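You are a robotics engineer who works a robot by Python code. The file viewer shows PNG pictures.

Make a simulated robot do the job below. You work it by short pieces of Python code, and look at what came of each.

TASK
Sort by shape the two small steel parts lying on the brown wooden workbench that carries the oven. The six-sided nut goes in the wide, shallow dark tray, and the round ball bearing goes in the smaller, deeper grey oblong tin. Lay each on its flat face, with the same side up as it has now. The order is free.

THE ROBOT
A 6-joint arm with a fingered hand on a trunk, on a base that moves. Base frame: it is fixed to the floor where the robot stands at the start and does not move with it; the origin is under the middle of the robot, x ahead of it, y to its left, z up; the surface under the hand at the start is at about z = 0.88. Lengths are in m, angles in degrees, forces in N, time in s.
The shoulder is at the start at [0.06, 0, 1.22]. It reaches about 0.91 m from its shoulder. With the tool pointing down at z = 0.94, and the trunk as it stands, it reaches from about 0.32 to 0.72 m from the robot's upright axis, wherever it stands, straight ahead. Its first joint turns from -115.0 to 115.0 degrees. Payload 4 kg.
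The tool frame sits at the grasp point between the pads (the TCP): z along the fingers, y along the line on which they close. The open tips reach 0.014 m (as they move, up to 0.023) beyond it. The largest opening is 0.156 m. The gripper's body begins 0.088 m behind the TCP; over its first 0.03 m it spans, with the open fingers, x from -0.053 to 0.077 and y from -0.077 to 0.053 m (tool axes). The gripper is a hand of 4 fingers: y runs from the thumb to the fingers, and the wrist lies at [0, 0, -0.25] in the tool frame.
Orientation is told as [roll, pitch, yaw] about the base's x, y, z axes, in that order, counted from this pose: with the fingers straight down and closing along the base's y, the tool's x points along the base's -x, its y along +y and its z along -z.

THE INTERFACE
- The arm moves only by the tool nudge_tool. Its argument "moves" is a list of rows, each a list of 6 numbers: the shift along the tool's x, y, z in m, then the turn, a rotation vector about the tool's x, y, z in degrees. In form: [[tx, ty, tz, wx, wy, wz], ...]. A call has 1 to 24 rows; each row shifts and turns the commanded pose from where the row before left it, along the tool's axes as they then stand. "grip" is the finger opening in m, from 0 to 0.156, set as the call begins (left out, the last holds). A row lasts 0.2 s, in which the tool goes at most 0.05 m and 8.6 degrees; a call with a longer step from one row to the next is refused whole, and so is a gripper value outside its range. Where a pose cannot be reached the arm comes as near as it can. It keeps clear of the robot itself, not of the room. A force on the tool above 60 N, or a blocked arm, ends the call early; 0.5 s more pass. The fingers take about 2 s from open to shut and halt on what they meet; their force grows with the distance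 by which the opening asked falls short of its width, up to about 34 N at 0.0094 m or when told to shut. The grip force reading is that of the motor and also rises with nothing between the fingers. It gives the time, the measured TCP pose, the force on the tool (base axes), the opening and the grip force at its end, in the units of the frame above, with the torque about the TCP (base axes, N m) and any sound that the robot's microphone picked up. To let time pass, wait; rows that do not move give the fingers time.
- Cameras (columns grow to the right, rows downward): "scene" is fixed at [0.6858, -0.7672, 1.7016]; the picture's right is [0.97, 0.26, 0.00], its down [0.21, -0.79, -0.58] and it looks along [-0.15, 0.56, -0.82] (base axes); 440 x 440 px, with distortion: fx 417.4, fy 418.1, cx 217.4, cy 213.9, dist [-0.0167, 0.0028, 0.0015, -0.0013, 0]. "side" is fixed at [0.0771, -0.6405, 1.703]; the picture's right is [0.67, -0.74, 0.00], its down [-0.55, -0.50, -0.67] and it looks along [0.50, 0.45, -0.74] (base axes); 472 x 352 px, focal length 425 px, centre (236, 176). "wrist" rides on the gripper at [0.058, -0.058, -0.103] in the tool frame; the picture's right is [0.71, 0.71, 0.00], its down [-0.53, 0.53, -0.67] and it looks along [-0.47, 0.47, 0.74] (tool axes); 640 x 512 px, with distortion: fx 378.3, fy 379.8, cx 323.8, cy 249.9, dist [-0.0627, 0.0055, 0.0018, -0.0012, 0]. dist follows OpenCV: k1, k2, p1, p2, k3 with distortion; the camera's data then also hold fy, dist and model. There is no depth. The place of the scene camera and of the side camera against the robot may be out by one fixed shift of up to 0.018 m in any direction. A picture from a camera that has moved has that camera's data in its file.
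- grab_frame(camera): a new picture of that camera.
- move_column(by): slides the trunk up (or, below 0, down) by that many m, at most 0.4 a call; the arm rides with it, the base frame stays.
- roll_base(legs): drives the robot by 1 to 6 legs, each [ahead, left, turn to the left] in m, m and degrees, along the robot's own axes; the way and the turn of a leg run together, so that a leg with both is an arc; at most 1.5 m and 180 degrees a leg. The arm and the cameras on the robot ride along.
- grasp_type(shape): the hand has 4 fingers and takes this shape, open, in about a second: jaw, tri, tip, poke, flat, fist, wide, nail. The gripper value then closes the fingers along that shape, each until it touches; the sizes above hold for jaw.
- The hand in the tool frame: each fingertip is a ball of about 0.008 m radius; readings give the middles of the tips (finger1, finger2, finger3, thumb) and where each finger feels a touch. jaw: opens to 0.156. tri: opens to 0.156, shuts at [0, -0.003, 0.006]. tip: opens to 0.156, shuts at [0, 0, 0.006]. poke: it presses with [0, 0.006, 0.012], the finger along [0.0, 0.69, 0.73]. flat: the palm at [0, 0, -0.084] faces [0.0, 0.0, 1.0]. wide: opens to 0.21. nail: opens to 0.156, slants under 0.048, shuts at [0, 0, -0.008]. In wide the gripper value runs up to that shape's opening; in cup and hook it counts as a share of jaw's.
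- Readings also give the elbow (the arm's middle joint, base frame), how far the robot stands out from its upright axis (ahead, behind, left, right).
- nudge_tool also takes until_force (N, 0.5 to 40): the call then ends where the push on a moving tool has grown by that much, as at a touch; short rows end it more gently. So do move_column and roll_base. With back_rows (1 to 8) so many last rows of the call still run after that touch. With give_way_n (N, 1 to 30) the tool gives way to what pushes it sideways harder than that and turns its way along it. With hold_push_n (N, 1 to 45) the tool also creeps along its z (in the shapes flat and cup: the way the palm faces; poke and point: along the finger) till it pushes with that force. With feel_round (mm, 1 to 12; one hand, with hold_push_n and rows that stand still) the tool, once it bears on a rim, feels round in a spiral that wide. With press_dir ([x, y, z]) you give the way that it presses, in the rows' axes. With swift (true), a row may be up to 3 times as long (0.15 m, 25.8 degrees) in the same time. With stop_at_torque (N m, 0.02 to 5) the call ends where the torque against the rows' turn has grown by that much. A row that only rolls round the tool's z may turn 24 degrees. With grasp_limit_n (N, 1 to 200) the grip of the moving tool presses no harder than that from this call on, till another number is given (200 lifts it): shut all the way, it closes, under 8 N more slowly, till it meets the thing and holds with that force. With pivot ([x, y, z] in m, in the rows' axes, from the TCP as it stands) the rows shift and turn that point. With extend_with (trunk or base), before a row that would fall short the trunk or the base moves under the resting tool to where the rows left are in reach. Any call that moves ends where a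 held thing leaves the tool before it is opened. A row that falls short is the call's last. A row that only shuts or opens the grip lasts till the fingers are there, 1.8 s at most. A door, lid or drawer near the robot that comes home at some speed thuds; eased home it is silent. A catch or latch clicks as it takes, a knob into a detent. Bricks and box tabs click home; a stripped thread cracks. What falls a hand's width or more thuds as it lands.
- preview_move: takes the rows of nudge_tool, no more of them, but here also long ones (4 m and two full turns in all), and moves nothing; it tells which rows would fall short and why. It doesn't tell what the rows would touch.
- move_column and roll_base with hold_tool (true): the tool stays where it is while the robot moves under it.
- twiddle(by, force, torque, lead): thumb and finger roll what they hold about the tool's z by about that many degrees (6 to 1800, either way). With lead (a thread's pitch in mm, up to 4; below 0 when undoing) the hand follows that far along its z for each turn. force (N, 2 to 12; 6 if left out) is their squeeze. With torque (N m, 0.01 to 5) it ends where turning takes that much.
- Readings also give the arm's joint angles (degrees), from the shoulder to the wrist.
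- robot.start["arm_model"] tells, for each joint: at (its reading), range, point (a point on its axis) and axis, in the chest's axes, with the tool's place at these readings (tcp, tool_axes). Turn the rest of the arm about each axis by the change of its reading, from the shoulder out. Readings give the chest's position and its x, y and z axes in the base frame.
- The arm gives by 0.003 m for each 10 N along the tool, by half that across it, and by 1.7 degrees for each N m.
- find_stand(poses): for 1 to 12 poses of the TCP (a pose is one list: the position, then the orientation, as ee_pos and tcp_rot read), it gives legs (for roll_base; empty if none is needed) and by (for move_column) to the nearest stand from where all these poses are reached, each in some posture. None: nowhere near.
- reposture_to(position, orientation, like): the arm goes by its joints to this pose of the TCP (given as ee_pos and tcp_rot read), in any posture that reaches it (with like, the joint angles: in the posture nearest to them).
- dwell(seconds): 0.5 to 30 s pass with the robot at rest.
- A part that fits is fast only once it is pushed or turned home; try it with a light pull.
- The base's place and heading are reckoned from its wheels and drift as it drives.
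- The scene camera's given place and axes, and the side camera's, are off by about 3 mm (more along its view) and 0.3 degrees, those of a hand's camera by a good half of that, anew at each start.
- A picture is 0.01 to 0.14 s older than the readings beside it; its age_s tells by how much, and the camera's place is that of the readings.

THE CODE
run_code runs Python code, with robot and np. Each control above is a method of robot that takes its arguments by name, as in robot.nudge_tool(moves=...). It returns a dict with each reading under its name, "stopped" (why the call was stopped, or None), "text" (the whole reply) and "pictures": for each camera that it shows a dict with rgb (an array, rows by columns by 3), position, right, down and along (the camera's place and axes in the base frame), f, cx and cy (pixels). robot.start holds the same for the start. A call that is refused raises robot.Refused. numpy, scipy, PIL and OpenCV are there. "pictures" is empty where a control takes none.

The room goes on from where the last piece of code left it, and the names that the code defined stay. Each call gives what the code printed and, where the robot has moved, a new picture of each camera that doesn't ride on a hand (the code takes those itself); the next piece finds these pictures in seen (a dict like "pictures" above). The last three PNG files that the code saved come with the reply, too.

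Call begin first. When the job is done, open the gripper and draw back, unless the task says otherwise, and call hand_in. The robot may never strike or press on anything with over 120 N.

Request:
begin()

```text
The code runs in /workdir/runs/start0.
t: 0.0
ee_pos: [0.4279, -0.1902, 1.0889]
tcp_rot: [0.0, 0.0, 0.0]
force: [0.8, -1.0, -1.0]
torque: [-0.01, 0.02, -0.01]
opening: 0.156
finger_force: 0.0
shape: jaw
fingertips: [[0.0862, -0.0001, 0.0058], [-0.0002, 0.0857, 0.0056], [-0.086, -0.0001, 0.0056], [-0.0002, -0.0866, 0.0061]]
joint angles: [27.3, 13.5, 0.0, 112.1, 0.0, 54.4, -117.3]
elbow: [0.1573, -0.0474, 1.5136]
trunk travel left (down, up): [-0.775, 0.215]
robot x, y, heading: [0.0031, 0.0022, -0.1]
stands out: [0.522, 0.318, 0.372, 0.371]
chest position: [-0.0009, -0.0002, 1.2198]
chest axes: [[1.0, 0.0, 0.0], [0.0, 1.0, 0.0], [0.0, 0.0, 1.0]]
at 0 s; pictures: scene, side
```

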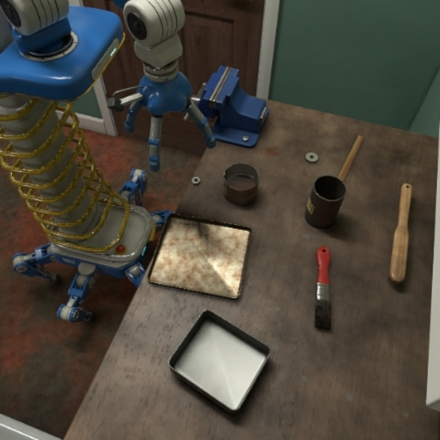

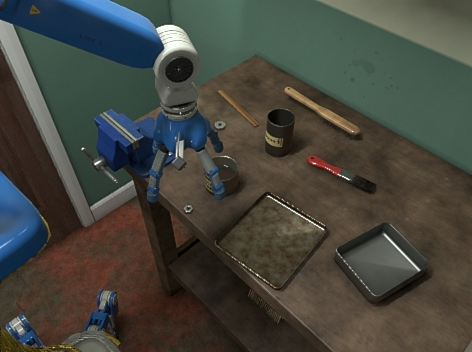

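```python
from PIL import Image
import cv2
print(robot.start.keys())
print(robot.start['text'] if 'text' in robot.start else '')
for k,v in robot.start['pictures'].items():
    print(k,{a:b for a,b in v.items() if a!='rgb'})
    Image.fromarray(v['rgb']).resize((v['rgb'].shape[1]*3,v['rgb'].shape[0]*3),Image.LANCZOS).save(k+'.png')
r=robot.grab_frame(camera='wrist')
print(r['text'])
w=r['pictures']['wrist']
print({a:b for a,b in w.items() if a!='rgb'})
Image.fromarray(w['rgb']).resize((1280,1024),Image.LANCZOS).save('wrist.png')
print(robot.start['arm_model'])
```

```text
dict_keys(['stopped', 'text', 't', 'ee_pos', 'tcp_rot', 'force', 'torque', 'opening', 'finger_force', 'shape', 'fingertips', 'joint angles', 'elbow', 'trunk travel left (down, up)', 'robot x, y, heading', 'stands out', 'chest position', 'chest axes', 'pictures', 'arm_model'])
t: 0.0
ee_pos: [0.4279, -0.1902, 1.0889]
tcp_rot: [0.0, 0.0, 0.0]
force: [0.8, -1.0, -1.0]
torque: [-0.01, 0.02, -0.01]
opening: 0.156
finger_force: 0.0
shape: jaw
fingertips: [[0.0862, -0.0001, 0.0058], [-0.0002, 0.0857, 0.0056], [-0.086, -0.0001, 0.0056], [-0.0002, -0.0866, 0.0061]]
joint angles: [27.3, 13.5, 0.0, 112.1, 0.0, 54.4, -117.3]
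elbow: [0.1573, -0.0474, 1.5136]
trunk travel left (down, up): [-0.775, 0.215]
robot x, y, heading: [0.0031, 0.0022, -0.1]
stands out: [0.522, 0.318, 0.372, 0.371]
chest position: [-0.0009, -0.0002, 1.2198]
chest axes: [[1.0, 0.0, 0.0], [0.0, 1.0, 0.0], [0.0, 0.0, 1.0]]
scene {'position': array([ 0.6858, -0.7672,  1.7016]), 'right': array([0.9656, 0.2602, 0.    ]), 'down': array([ 0.2124, -0.7881, -0.5778]), 'along': array([-0.1503,  0.5579, -0.8162]), 'f': 417.4, 'cx': 217.4, 'cy': 213.9, 'fy': 418.1, 'dist': array([-0.0167,  0.0028,  0.0015, -0.0013,  0.    ]), 'model': 'radial', 'age_s': 0.05}
wrist {'position': array([ 0.3699, -0.2478,  1.1923]), 'right': array([-7.065e-01,  7.077e-01, -4.000e-04]), 'down': array([0.5267, 0.5262, 0.6676]), 'along': array([ 0.4727,  0.4714, -0.7445]), 'f': 378.3, 'cx': 323.8, 'cy': 249.9, 'fy': 379.8, 'dist': array([-0.0627,  0.0055,  0.0018, -0.0012,  0.    ]), 'model': 'radial', 'age_s': 0.028}
side {'position': array([ 0.0771, -0.6405,  1.703 ]), 'right': array([ 0.6737, -0.739 ,  0.    ]), 'down': array([-0.5479, -0.4994, -0.6711]), 'along': array([ 0.496 ,  0.4521, -0.7413]), 'f': 425.4, 'cx': 236.0, 'cy': 176.0, 'age_s': 0.028}
taken
{'position': array([ 0.3699, -0.2478,  1.1923]), 'right': array([-7.065e-01,  7.077e-01, -4.000e-04]), 'down': array([0.5267, 0.5262, 0.6676]), 'along': array([ 0.4727,  0.4714, -0.7445]), 'f': 378.3, 'cx': 323.8, 'cy': 249.9, 'fy': 379.8, 'dist': array([-0.0627,  0.0055,  0.0018, -0.0012,  0.    ]), 'model': 'radial', 'age_s': 0.028}
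{'at': [27.33, 13.47, 0.0, 112.08, 0.0, 54.45, -117.33], 'range': [[-112.0, 112.0], [-18.0, 155.0], [0.0, 0.0], [2.0, 147.0], [-164.0, 164.0], [-115.0, 115.0], [-172.0, 172.0]], 'point': [[0.06, 0.0, -0.1], [0.06, 0.0, 0.0], [0.0793, -0.01, 0.0905], [0.1557, -0.0495, 0.2932], [0.2555, -0.1011, 0.2578], [0.4274, -0.1899, 0.1195], [0.4274, -0.1899, 0.0495]], 'axis': [[0.0, 0.0, -1.0], [0.4592, 0.8884, 0.0], [0.0, 0.0, 0.0], [0.4592, 0.8884, 0.0], [0.7228, -0.3736, -0.5814], [0.4591, 0.8884, 0.0], [0.0, 0.0, -1.0]], 'slides': [False, False, False, False, False, False, False], 'tcp': [0.4274, -0.1899, -0.1309], 'tool_axes': [[-1.0, 0.0, 0.0], [0.0, 1.0, 0.0], [0.0, 0.0, -1.0]]}
at 0 s; pictures: scene.png, side.png, wrist.png
```

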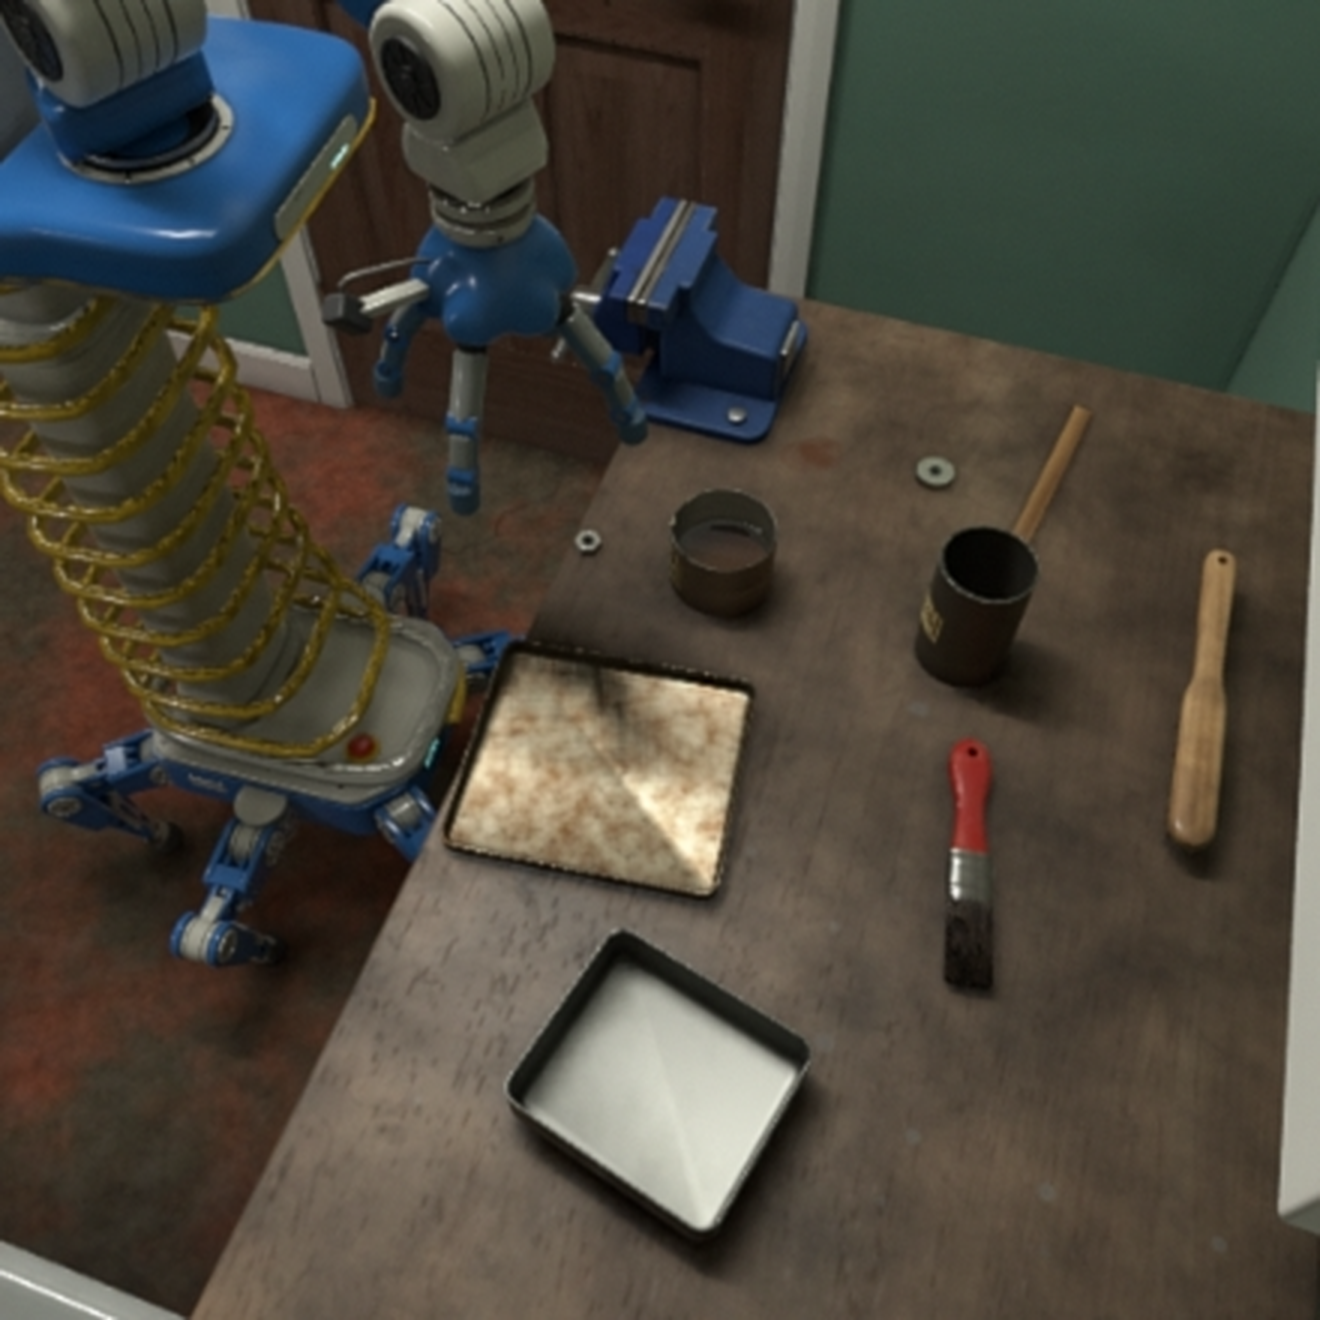

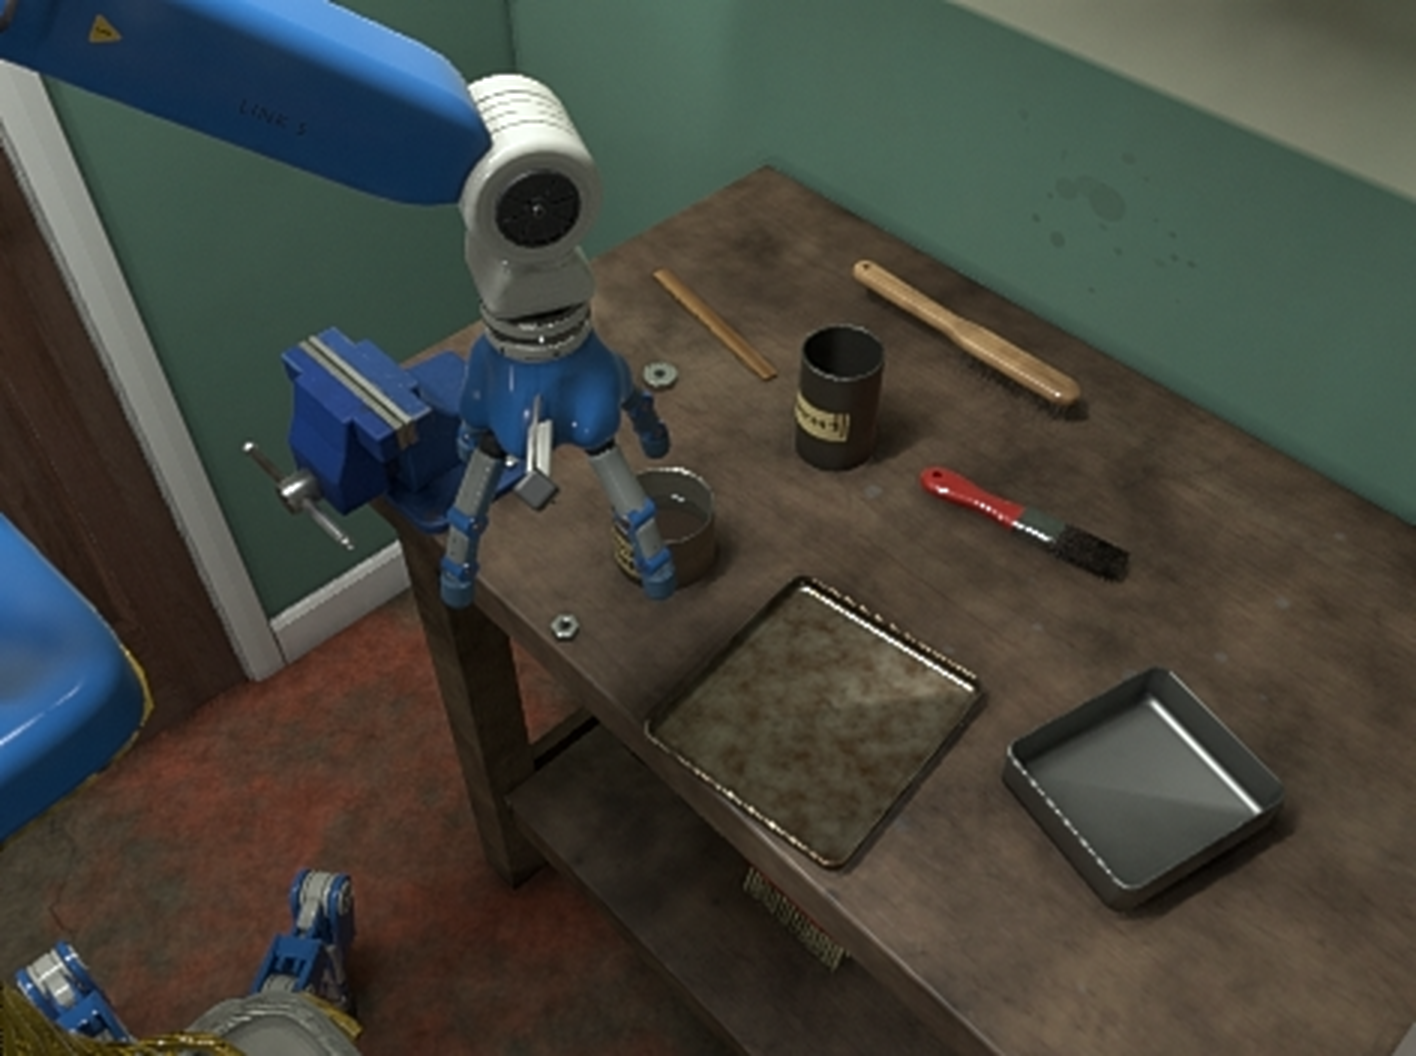

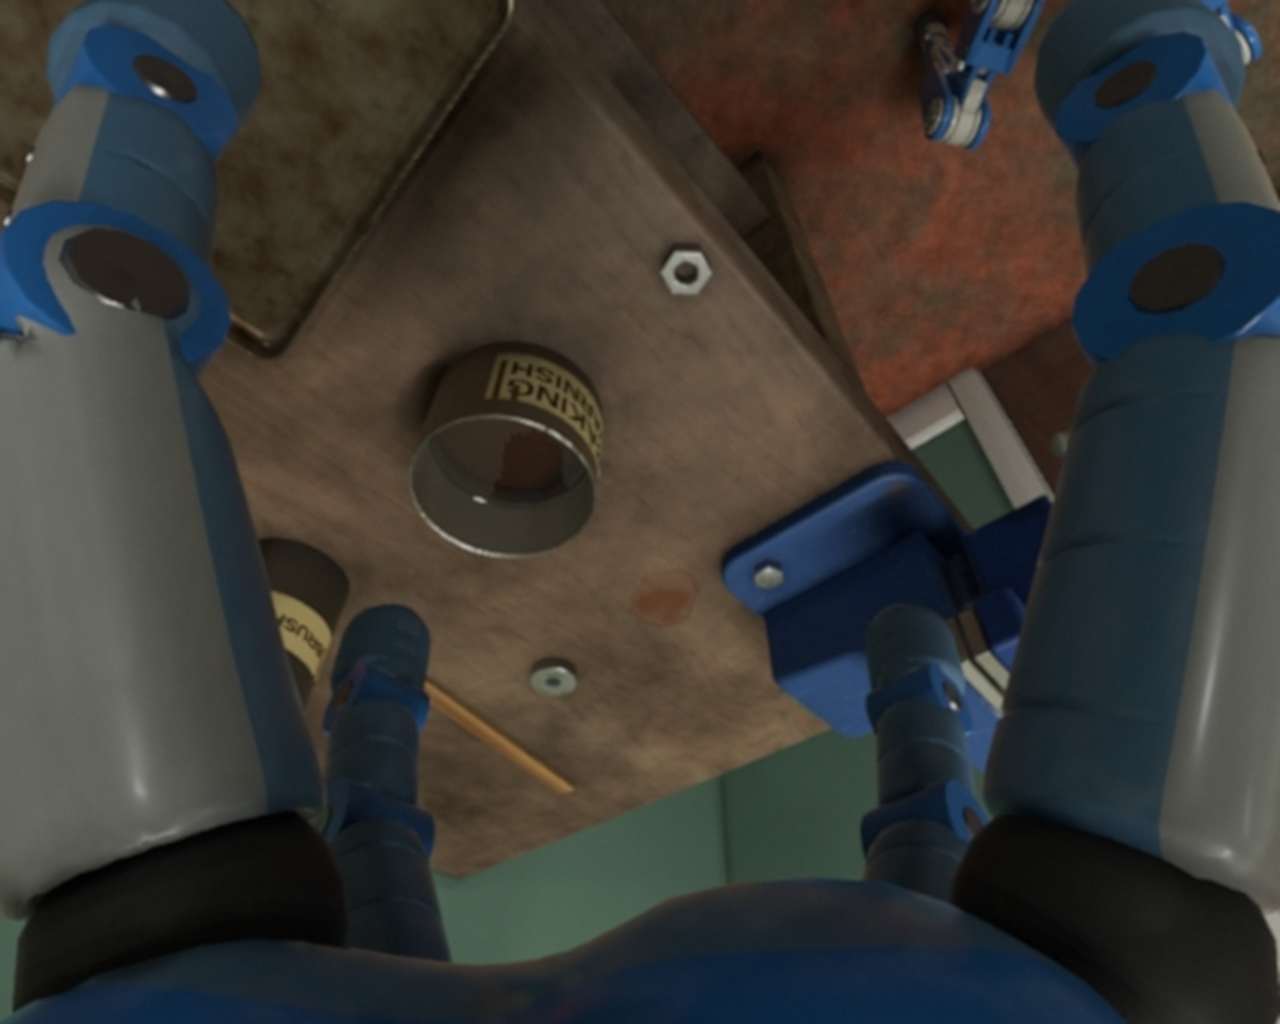

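```python
from scipy.spatial.transform import Rotation as Rot
def KD(c):
    K=np.array([[c['f'],0,c['cx']],[0,c.get('fy',c['f']),c['cy']],[0,0,1.]])
    return K,np.array(c.get('dist',np.zeros(5)),float)
def ray(c,u,v):
    K,D=KD(c)
    p=cv2.undistortPoints(np.array([[[u,v]]],float),K,D)[0,0]
    d=p[0]*np.array(c['right'])+p[1]*np.array(c['down'])+np.array(c['along'])
    return np.array(c['position']),d/np.linalg.norm(d)
def onz(c,u,v,z):
    o,d=ray(c,u,v); return o+d*(z-o[2])/d[2]
def proj(c,P):
    K,D=KD(c)
    P=np.atleast_2d(P)-np.array(c['position'])
    Q=np.stack([P@c['right'],P@c['down'],P@c['along']],1)
    return cv2.projectPoints(Q,np.zeros(3),np.zeros(3),K,D)[0][:,0]
def tri(obs):
    A=np.zeros((3,3));b=np.zeros(3)
    for c,u,v in obs:
        o,d=ray(c,u,v);M=np.eye(3)-np.outer(d,d);A+=M;b+=M@o
    P=np.linalg.solve(A,b)
    return P,[np.round(proj(c,P)[0]-[u,v],1) for c,u,v in obs]
S0=robot.start['pictures']['scene'];D0=robot.start['pictures']['side'];W0=w
def s3(u,v): return ((u+.5)/3-.5,(v+.5)/3-.5)
def s2(u,v): return ((u+.5)/2-.5,(v+.5)/2-.5)
print('nut',tri([(S0,*s3(588,541)),(D0,*s3(565,626)),(W0,*s2(686,272))]))
print('nut',tri([(S0,*s3(588,541)),(D0,*s3(565,626))]))
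print('brg',tri([(S0,*s3(935,470)),(D0,*s3(660,374)),(W0,*s2(553,680))]))
print('brg',tri([(S0,*s3(935,470)),(D0,*s3(660,374))]))
print('can top',tri([(S0,*s3(724,528)),(D0,*s3(668,503)),(W0,*s2(503,484))]))
print('brushcan top',tri([(S0,*s3(988,564)),(D0,*s3(842,352))]))
for n,a,b in [('tray',(518,643),(645,728)),('tray',(754,684),(803,575)),('tray',(716,897),(985,685)),('tray',(445,845),(838,868)),
 ('tin',(620,930),(1005,750)),('tin',(810,1052),(1160,667)),('tin',(708,1232),(1285,795)),('tin',(505,1090),(1125,888))]:
    print(n,tri([(S0,*s3(*a)),(D0,*s3(*b))]))
print('vise top',tri([(S0,*s3(685,203)),(D0,*s3(312,342))]))
def crop(c,u,v,h=40,s=10,name='crop.png'):
    im=Image.fromarray(c['rgb']).crop((int(u)-h,int(v)-h,int(u)+h,int(v)+h)).resize((2*h*s,2*h*s),Image.BICUBIC); im.save(name); return im
crop(W0,343,136,name='a.png');crop(W0,276,340,name='b.png')
```

```text
nut (array([ 0.45804917, -0.13854672,  0.90277254]), [array([-0.9,  0.7]), array([-0.2,  0.4]), array([-0.5,  5. ])])
nut (array([ 0.45964624, -0.13687308,  0.90281017]), [array([-0.1,  0.4]), array([-0.2, -0.4])])
brg (array([0.72808671, 0.01894918, 0.89566961]), [array([-0.2,  2.1]), array([-0.7,  1.4]), array([0.6, 6.3])])
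brg (array([0.72689151, 0.01539901, 0.90530779]), [array([-0.2,  0.5]), array([-0.2, -0.4])])
can top (array([ 0.57211571, -0.13851894,  0.94963782]), [array([-0.7,  2. ]), array([-1.8,  1.9]), array([-2.8, 10.5])])
brushcan top (array([ 0.77105056, -0.16027268,  1.00263471]), [array([-0. ,  0.1]), array([ 0. , -0.1])])
tray (array([ 0.43563523, -0.24823702,  0.89925486]), [array([-0.2,  0.5]), array([-0.3, -0.6])])
tray (array([ 0.62336612, -0.24483915,  0.90927266]), [array([-0.3,  0.7]), array([-0.3, -0.7])])
tray (array([ 0.63550998, -0.41566032,  0.90317429]), [array([-0. ,  0.1]), array([-0. , -0.1])])
tray (array([ 0.44230156, -0.42652723,  0.90106156]), [array([-0.1,  0.2]), array([-0.1, -0.2])])
tin (array([ 0.58184502, -0.46452955,  0.92652795]), [array([-0. ,  0.1]), array([-0. , -0.1])])
tin (array([ 0.71680501, -0.51118186,  0.93119465]), [array([ 0.1, -0.3]), array([0.2, 0.2])])
tin (array([ 0.68015054, -0.62698157,  0.92858486]), [array([-0.2,  0.5]), array([-0.3, -0.4])])
tin (array([ 0.54344   , -0.58171593,  0.93053559]), [array([0., 0.]), array([ 0., -0.])])
vise top (array([0.46494751, 0.15884447, 1.0249911 ]), [array([-0.2,  0.7]), array([-0.3, -0.8])])
at 0 s; pictures: a.png, b.png
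```

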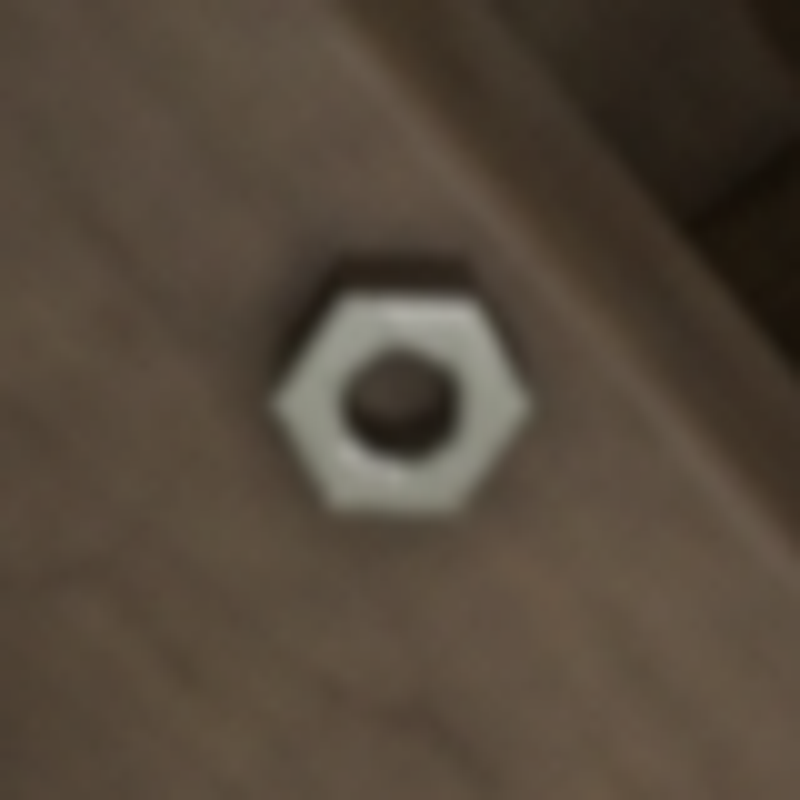

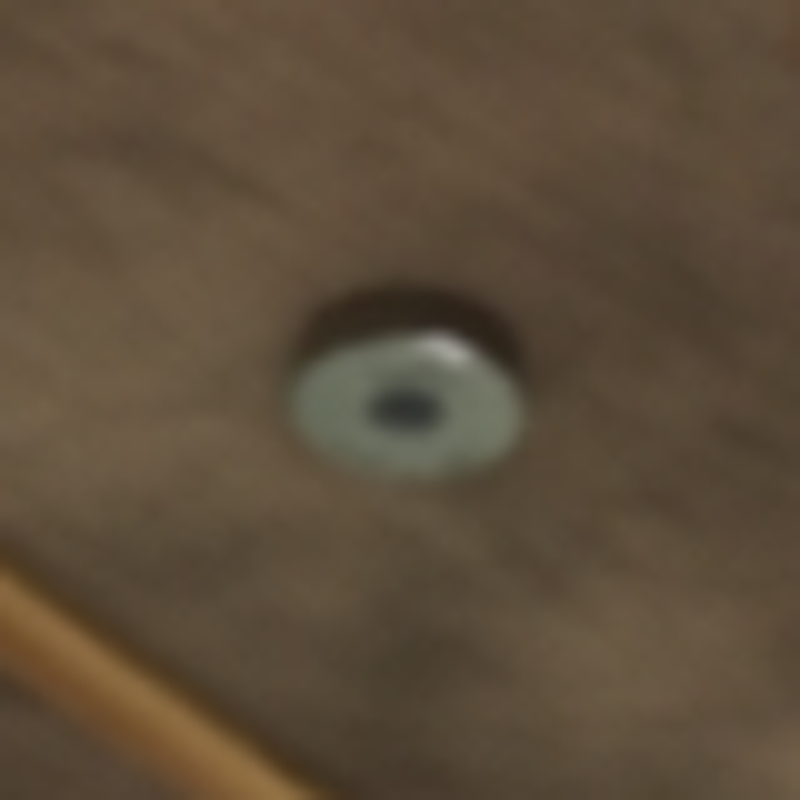

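```python
R0=np.diag([-1.,1,-1])
def Rof(rpy): return Rot.from_euler('xyz',rpy,degrees=True).as_matrix()@R0
state={'r':robot.start}
def show(r,keys=('t','stopped','ee_pos','tcp_rot','force','torque','opening','finger_force','fingertips')):
    state['r']=r
    print(r['text'])
r=robot.grasp_type(shape='nail');show(r)
r=robot.nudge_tool(moves=[[0]*6]*3,grip=0.032);show(r)
w=robot.grab_frame(camera='wrist')['pictures']['wrist'];W1=w
Image.fromarray(w['rgb']).resize((1280,1024),Image.LANCZOS).save('wrist.png')
```

```text
t: 0.9
ee_pos: [0.4279, -0.1902, 1.089]
tcp_rot: [0.0, 0.0, 0.0]
force: [-0.7, 0.0, 0.1]
torque: [0.0, -0.02, -0.01]
opening: 0.1561
finger_force: 0.1
shape: nail
fingertips: [[0.1115, -0.0007, -0.0073], [-0.0002, 0.0857, 0.0056], [-0.112, 0.0003, -0.0076], [-0.0002, -0.0866, 0.0061]]
joint angles: [27.3, 13.5, 0.0, 112.1, 0.0, 54.5, -117.3]
elbow: [0.1573, -0.0474, 1.5136]
trunk travel left (down, up): [-0.775, 0.215]
robot x, y, heading: [0.0031, 0.0022, -0.1]
stands out: [0.549, 0.318, 0.372, 0.371]
chest position: [-0.0009, -0.0002, 1.2198]
chest axes: [[1.0, 0.0, 0.0], [0.0, 1.0, 0.0], [0.0, 0.0, 1.0]]
t: 4.0
ee_pos: [0.4279, -0.1902, 1.089]
tcp_rot: [0.0, 0.0, 0.0]
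force: [0.5, -0.5, -1.0]
mean force: [0.04, -0.04, -0.02]
torque: [0.01, 0.0, -0.03]
opening: 0.0301
finger_force: 0.0
shape: nail
fingertips: [[0.1148, -0.0001, -0.012], [0.0001, 0.0233, -0.0083], [-0.1145, -0.0002, -0.0121], [0.0004, -0.0247, -0.0066]]
joint angles: [27.3, 13.5, 0.0, 112.1, 0.0, 54.4, -117.3]
elbow: [0.1573, -0.0474, 1.5136]
joints allow a turn about the tool's z of: [290.0, -50.0]
trunk travel left (down, up): [-0.775, 0.215]
robot x, y, heading: [0.0031, 0.0022, -0.1]
stands out: [0.554, 0.318, 0.372, 0.371]
chest position: [-0.0009, -0.0002, 1.2198]
chest axes: [[1.0, 0.0, 0.0], [0.0, 1.0, 0.0], [0.0, 0.0, 1.0]]
at 4 s; pictures: scene, side, wrist.png
```

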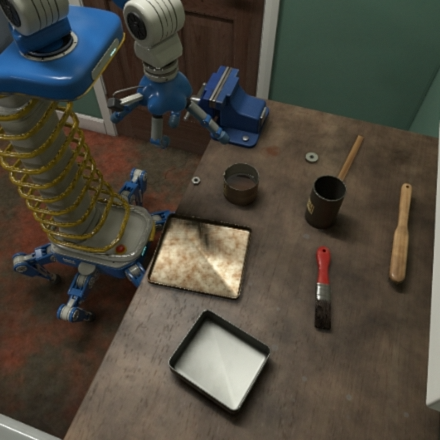

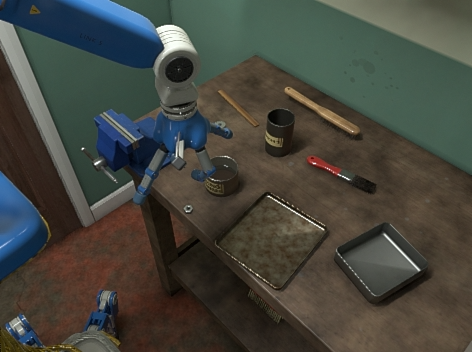

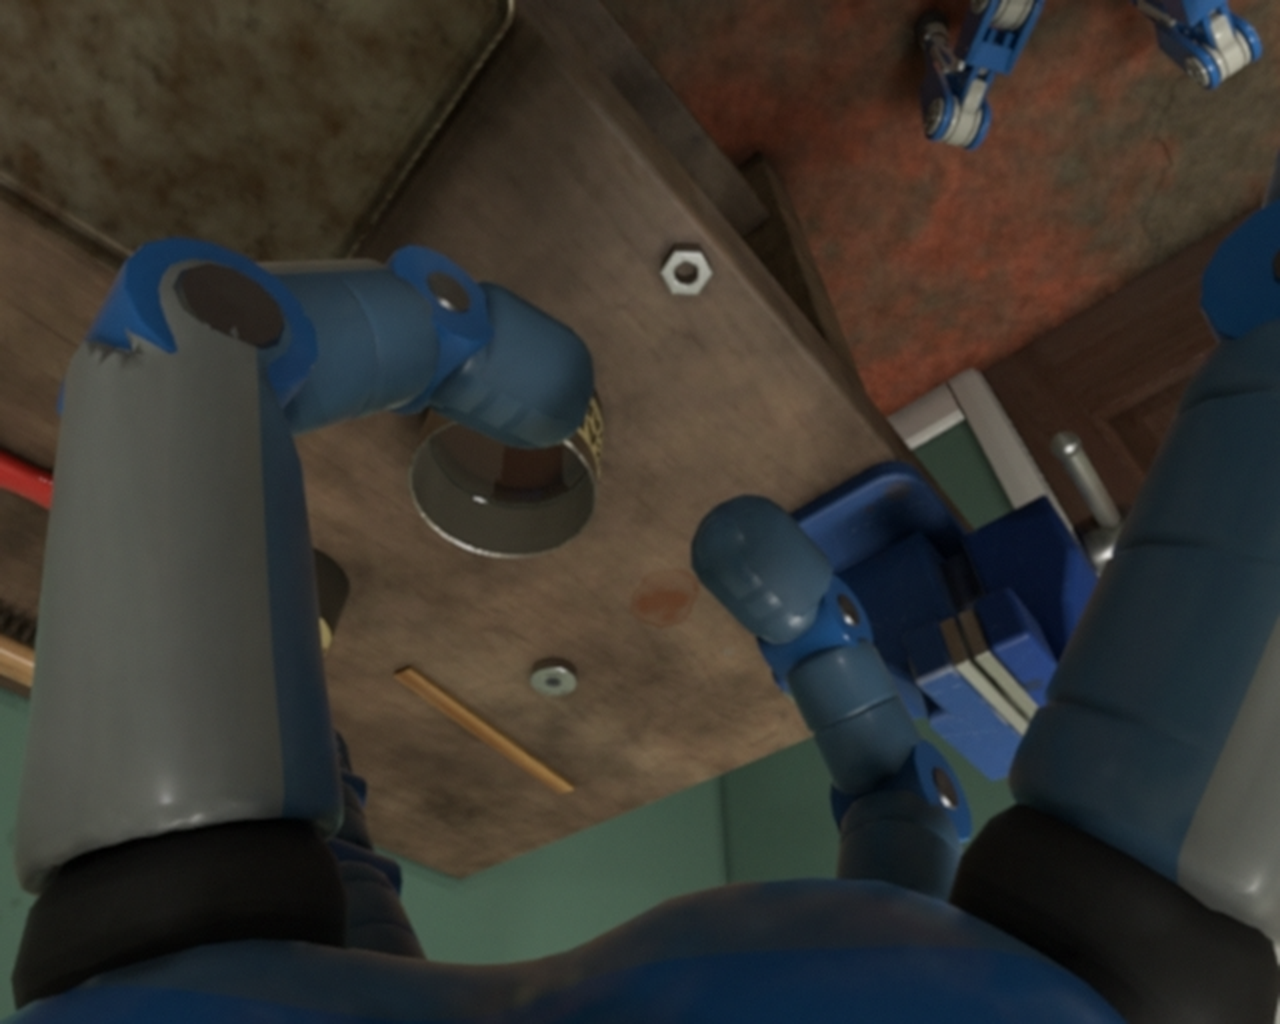

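```python
def pose():
    r=state['r']; return np.array(r['ee_pos']),Rof(r['tcp_rot'])
cmd={'p':np.array([0.4279,-0.1902,1.089]),'R':Rof([0,0,0])}
def rows_to(p,R,step=0.03,astep=7,p0=None,Rs=None):
    if p0 is None: p0,Rs=cmd['p'],cmd['R']
    p=np.array(p,float)
    rv=Rot.from_matrix(Rs.T@R).as_rotvec()
    n=int(max(1,np.ceil(np.linalg.norm(p-p0)/step),np.ceil(np.degrees(np.linalg.norm(rv))/astep)))
    rows=[];Rc=Rs.copy()
    for i in range(n):
        rows.append(list(Rc.T@(p-p0)/n)+list(np.degrees(rv)/n))
        Rc=Rc@Rot.from_rotvec(rv/n).as_matrix()
    return [[float(x) for x in r] for r in rows]
def brief(r):
    state['r']=r
    print({k:(np.round(r[k],4).tolist() if k!='stopped' else r[k]) for k in ('t','stopped','ee_pos','tcp_rot','force','opening','finger_force') if k in r})
def sync():
    cmd['p'],cmd['R']=pose()
def go(p,yaw,step=0.03,rp=(0,0),verbose=False,**kw):
    R=Rof([rp[0],rp[1],yaw])
    rows=rows_to(p,R,step)
    for i in range(0,len(rows),23):
        ch=rows[i:i+23]
        if i+23>=len(rows) and 'until_force' not in kw: ch=ch+[[0]*6]
        r=robot.nudge_tool(moves=ch,**kw)
        state['r']=r
        if r['stopped']: break
    (show if verbose else brief)(r)
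    if r['stopped'] or np.linalg.norm(np.array(r['ee_pos'])-p)>0.004:
        print('NOT THERE:',r['text']); sync()
    else:
        cmd['p']=np.array(p,float);cmd['R']=R
    return r
def wrist(name='wrist.png',s=2):
    w=robot.grab_frame(camera='wrist')['pictures']['wrist']
    if name: Image.fromarray(w['rgb']).resize((640*s,512*s),Image.LANCZOS).save(name)
    return w
go([0.459,-0.137,1.06],-45,verbose=True)
W2=wrist('w2.png')
go([0.459,-0.137,0.99],-45)
W3=wrist('w3.png')
```

```text
t: 6.0
ee_pos: [0.4569, -0.1376, 1.0597]
tcp_rot: [0.0, -0.3, -45.0]
force: [-0.1, -0.3, 1.1]
torque: [-0.01, 0.0, 0.02]
opening: 0.031
finger_force: 0.0
shape: nail
fingertips: [[0.1148, -0.0001, -0.012], [-0.0002, 0.0237, -0.0088], [-0.1145, -0.0002, -0.0121], [0.0004, -0.0247, -0.0066]]
joint angles: [18.9, 17.3, 0.0, 112.3, -0.2, 50.2, -63.8]
elbow: [0.1806, -0.0422, 1.505]
joints allow a turn about the tool's z of: [230.0, -100.0]
trunk travel left (down, up): [-0.775, 0.215]
robot x, y, heading: [0.0031, 0.0022, -0.1]
stands out: [0.553, 0.318, 0.372, 0.371]
chest position: [-0.0011, -0.0004, 1.2198]
chest axes: [[1.0, 0.0, 0.0001], [0.0, 1.0, 0.0002], [-0.0001, -0.0002, 1.0]]
{'t': 7.2, 'stopped': None, 'ee_pos': [0.4574, -0.1369, 0.9907], 'tcp_rot': [-0.1, -0.2, -44.9], 'force': [0.1, -0.4, 0.1], 'opening': 0.031, 'finger_force': 0.2}
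at 7 s; pictures: scene, side, w2.png, w3.png
```

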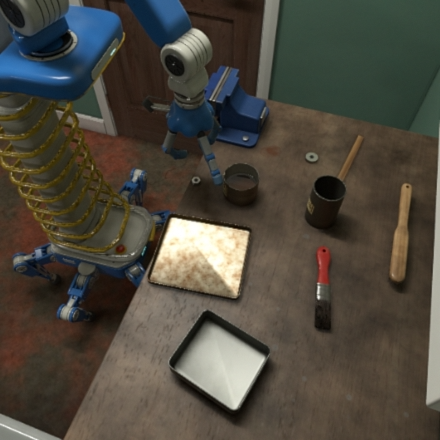

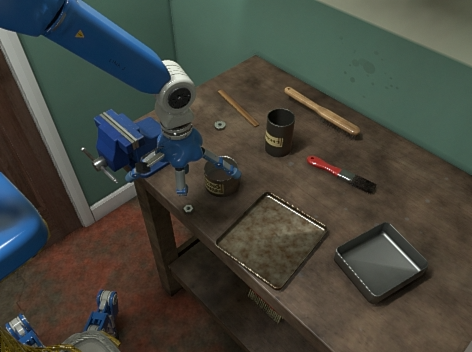

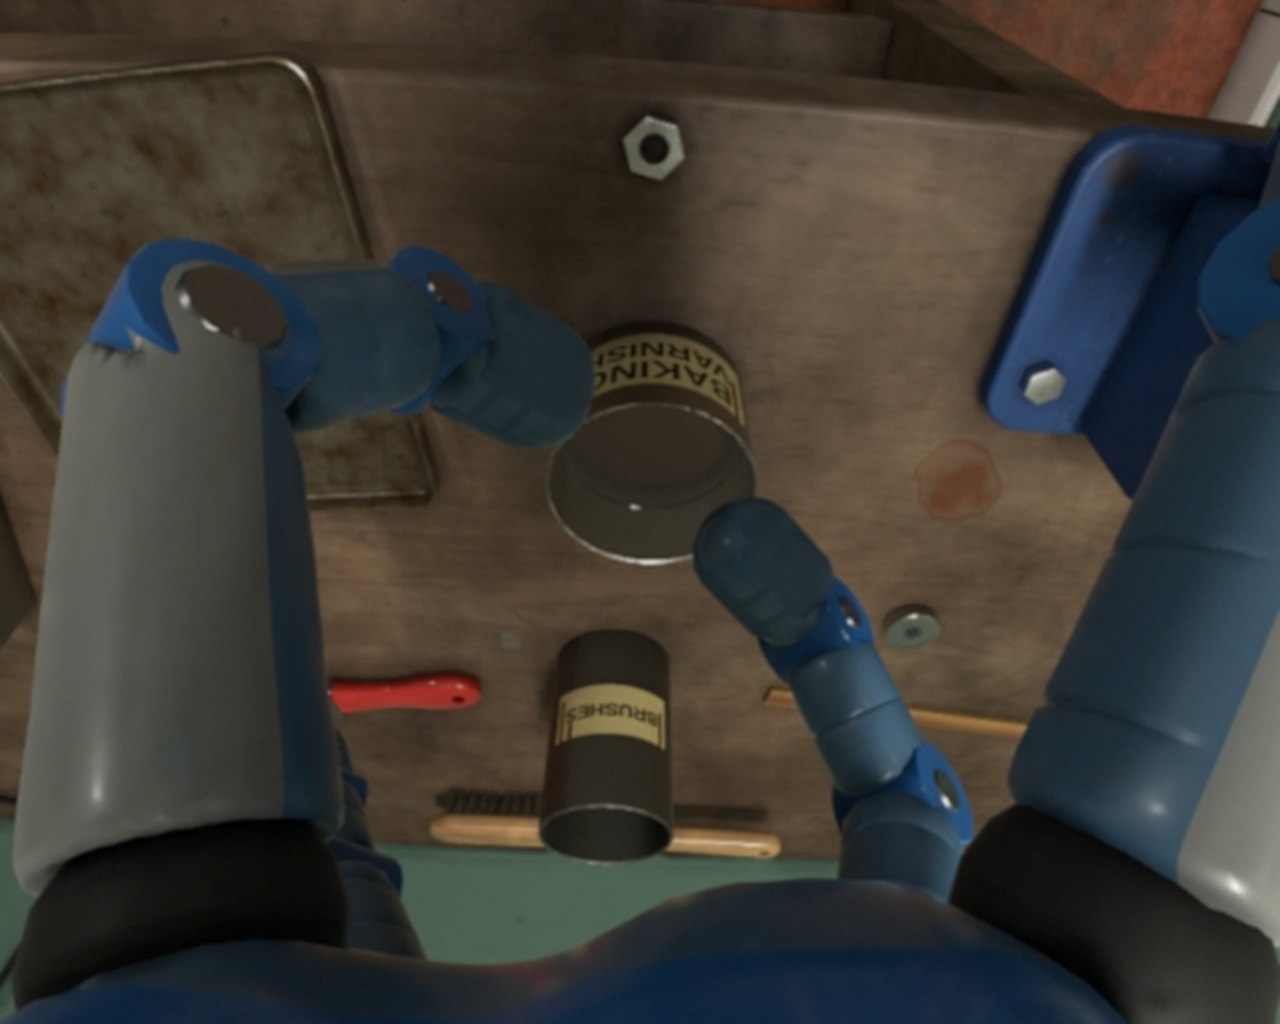

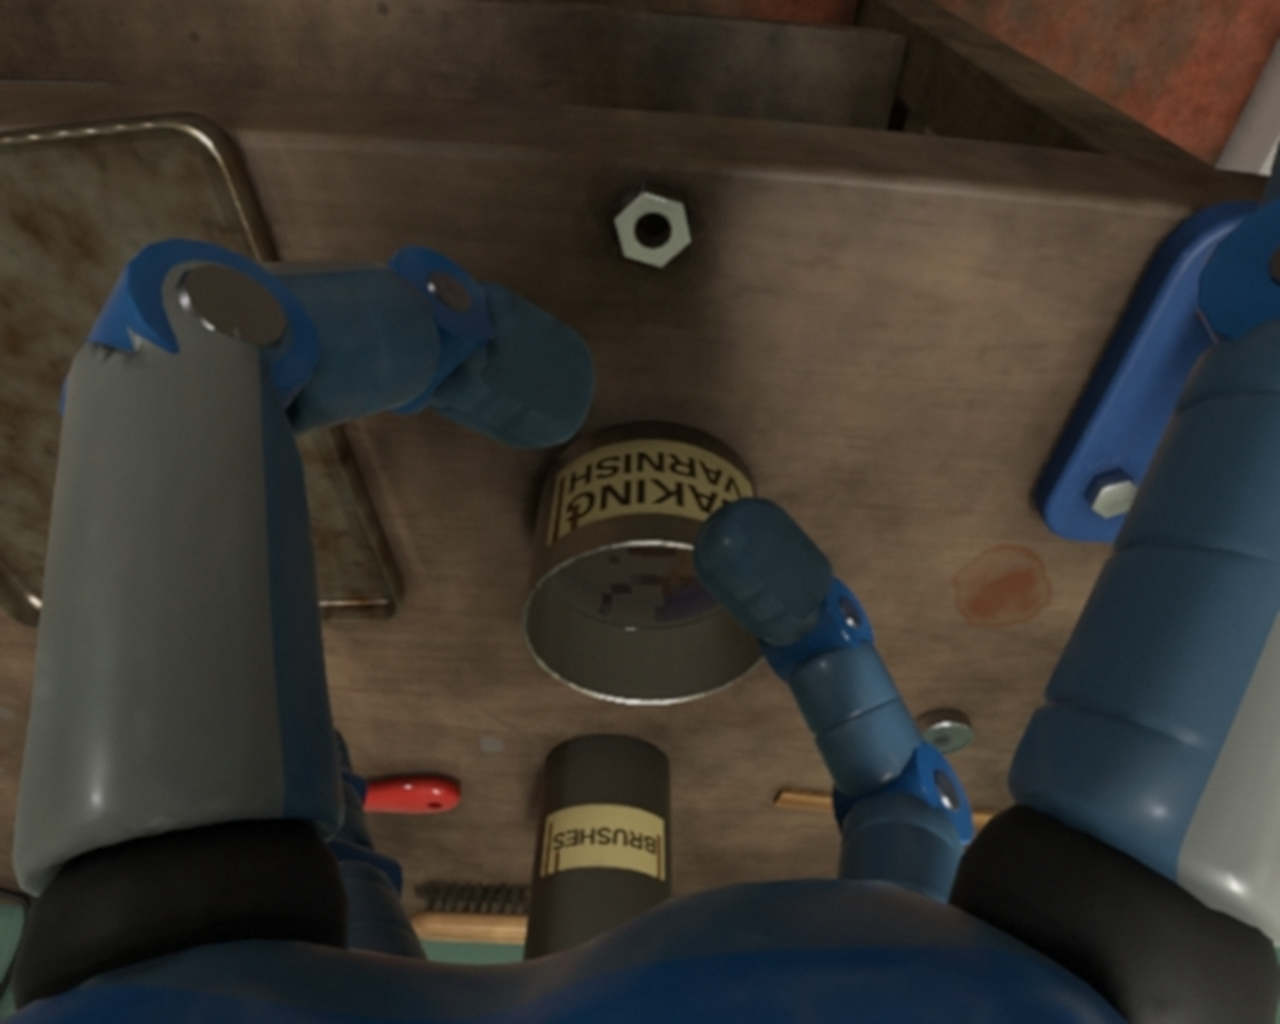

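```python
from scipy import ndimage as ni
from scipy.optimize import least_squares
def blob(c,u,v,h=35,th=None,s=6):
    x0,y0=int(u)-h,int(v)-h
    g=c['rgb'][y0:y0+2*h,x0:x0+2*h,1].astype(np.float32)
    G=cv2.resize(g,None,fx=s,fy=s,interpolation=cv2.INTER_CUBIC)
    if th is None: th=(np.percentile(G,97)+np.median(G))/2
    m=ni.binary_fill_holes(G>th)
    l,n=ni.label(m);k=l[h*s,h*s]
    if k==0: k=np.argmax(np.bincount(l.ravel())[1:])+1
    cs,_=cv2.findContours((l==k).astype(np.uint8),cv2.RETR_EXTERNAL,cv2.CHAIN_APPROX_NONE)
    p=cs[0][:,0].astype(float)
    return (p+.5)/s-.5+[x0,y0]
def plane(c,pts,z): return np.array([onz(c,u,v,z) for u,v in pts])[:,:2]
def hexres(xy,cx,cy,a,ph):
    d=xy-[cx,cy]
    return np.max([d@[np.cos(ph+k*np.pi/3),np.sin(ph+k*np.pi/3)] for k in range(6)],0)-a
obs=[(W1,blob(W1,343,136)[::4]),(W2,blob(W2,327,74)[::4]),(W3,blob(W3,326,115)[::4])]
def f(x): return np.concatenate([hexres(plane(c,p,x[2]),x[0],x[1],x[3],x[4]) for c,p in obs])
s=least_squares(f,[0.459,-0.137,0.895,0.009,0.78],x_scale=[1,1,1,1,50]);print(s.x,np.degrees(s.x[4]),np.std(s.fun))
for z in (0.885,0.89,0.895,0.9):
  for c,p in obs:
    xy=plane(c,p,z)
    q=least_squares(lambda x:hexres(xy,*x),[*xy.mean(0),0.009,0.78]).x
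    print(z,np.round(q[:3],4),round(np.degrees(q[3]),1))
print('brg',tri([(W1,*s2(553,680)),(W2,*s2(912,631))]))
print('stain',tri([(W1,*s2(664,597)),(W2,*s2(958,479)),(W3,*s2(1002,585))]))
print('spot',tri([(W2,*s2(511,639)),(W3,*s2(491,743))]))
print('bolt',tri([(W0,*s2(768,576)),(W2,*s2(1045,385)),(W3,*s2(1113,498))]))
```

```text
[ 0.45870318 -0.13558125  0.8880174   0.0095771   0.75399457] 43.200706912908636 0.0003752593754600541
0.885 [ 0.46   -0.1346  0.0095] 43.4
0.885 [ 0.459  -0.1358  0.0097] 43.1
0.885 [ 0.4602 -0.1353  0.0098] 43.2
0.89 [ 0.4586 -0.1365  0.0093] 43.4
0.89 [ 0.4575 -0.1358  0.0095] 43.1
0.89 [ 0.4581 -0.1354  0.0096] 43.2
0.895 [ 0.4571 -0.1383  0.0092] 43.4
0.895 [ 0.456  -0.1358  0.0094] 43.1
0.895 [ 0.4561 -0.1354  0.0093] 43.2
0.9 [ 0.4556 -0.1401  0.009 ] 43.4
0.9 [ 0.4545 -0.1358  0.0092] 43.1
0.9 [ 0.4541 -0.1354  0.0091] 43.2
brg (array([0.73089099, 0.01874482, 0.88424338]), [array([-0.,  0.]), array([ 0., -0.])])
stain (array([0.62419801, 0.02109632, 0.87194287]), [array([ 0.5, -0.2]), array([0.3, 0.9]), array([-0.7, -0.4])])
spot (array([ 0.74767518, -0.22224926,  0.87739141]), [array([0.3, 0. ]), array([-0.3, -0. ])])
bolt (array([0.5507413 , 0.03127852, 0.89568652]), [array([0.3, 0.3]), array([-0.5,  0.6]), array([-0.1, -0.9])])
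at 7 s; pictures: none, as the robot has not moved
```

```python
go([0.459,-0.137,1.08],-45)
go([0.47,-0.34,1.10],-45)
W4=wrist('w4.png')
go([0.50,-0.50,1.10],-60)
W5=wrist('w5.png')
go([0.58,-0.54,1.10],-60)
W6=wrist('w6.png')
```

```text
{'t': 8.6, 'stopped': None, 'ee_pos': [0.4568, -0.1358, 1.0813], 'tcp_rot': [0.0, -0.2, -44.9], 'force': [-0.1, 0.6, -0.4], 'opening': 0.031, 'finger_force': 0.1}
{'t': 10.6, 'stopped': None, 'ee_pos': [0.47, -0.3394, 1.1025], 'tcp_rot': [0.0, -0.1, -44.9], 'force': [1.0, 0.0, -1.4], 'opening': 0.0311, 'finger_force': 0.0}
{'t': 12.4, 'stopped': None, 'ee_pos': [0.4958, -0.4859, 1.1012], 'tcp_rot': [-0.2, -0.2, -58.8], 'force': [0.1, -0.3, -0.1], 'opening': 0.0311, 'finger_force': 0.0}
NOT THERE: t: 12.4
ee_pos: [0.4958, -0.4859, 1.1012]
tcp_rot: [-0.2, -0.2, -58.8]
force: [0.1, -0.3, -0.1]
torque: [0.03, -0.01, -0.01]
opening: 0.0311
finger_force: 0.0
shape: nail
fingertips: [[0.1148, -0.0001, -0.012], [-0.0002, 0.0237, -0.0088], [-0.1145, -0.0002, -0.0121], [0.0004, -0.0247, -0.0066]]
joint angles: [48.1, 72.1, 0.0, 12.3, -0.2, 95.6, -79.3]
elbow: [0.2636, -0.2282, 1.2795]
out of reach, approached as far as the arm can: row 6 (row 6: the arm is stretched; short by 0.015 m and 1.0 degrees)
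joints allow a turn about the tool's z of: [250.0, -90.0]
trunk travel left (down, up): [-0.775, 0.215]
robot x, y, heading: [0.0031, 0.0022, -0.1]
stands out: [0.566, 0.318, 0.372, 0.598]
chest position: [-0.0009, 0.0, 1.2193]
chest axes: [[1.0, -0.0001, 0.0001], [0.0001, 1.0, 0.0003], [-0.0001, -0.0003, 1.0]]
{'t': 13.1, 'stopped': None, 'ee_pos': [0.4945, -0.4845, 1.102], 'tcp_rot': [-0.2, -0.2, -58.7], 'force': [0.0, 0.5, 0.5], 'opening': 0.0311, 'finger_force': 0.0}
NOT THERE: t: 13.1
ee_pos: [0.4945, -0.4845, 1.102]
tcp_rot: [-0.2, -0.2, -58.7]
force: [0.0, 0.5, 0.5]
torque: [0.0, 0.0, -0.01]
opening: 0.0311
finger_force: 0.0
shape: nail
fingertips: [[0.1148, -0.0001, -0.012], [-0.0002, 0.0237, -0.0088], [-0.1145, -0.0002, -0.0121], [0.0004, -0.0247, -0.0066]]
joint angles: [48.0, 72.0, 0.0, 12.4, -0.2, 95.5, -79.3]
elbow: [0.2636, -0.2282, 1.2795]
out of reach, approached as far as the arm can: row 1 (row 1: the arm is stretched; short by 0.026 m and 0.0 degrees)
joints allow a turn about the tool's z of: [250.0, -90.0]
trunk travel left (down, up): [-0.775, 0.215]
robot x, y, heading: [0.0031, 0.0022, -0.1]
stands out: [0.567, 0.318, 0.372, 0.597]
chest position: [0.001, -0.0009, 1.2199]
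chest axes: [[1.0, 0.0, -0.0001], [0.0, 1.0, -0.0002], [0.0001, 0.0002, 1.0]]
at 13 s; pictures: scene, side, w4.png, w5.png, w6.png
```

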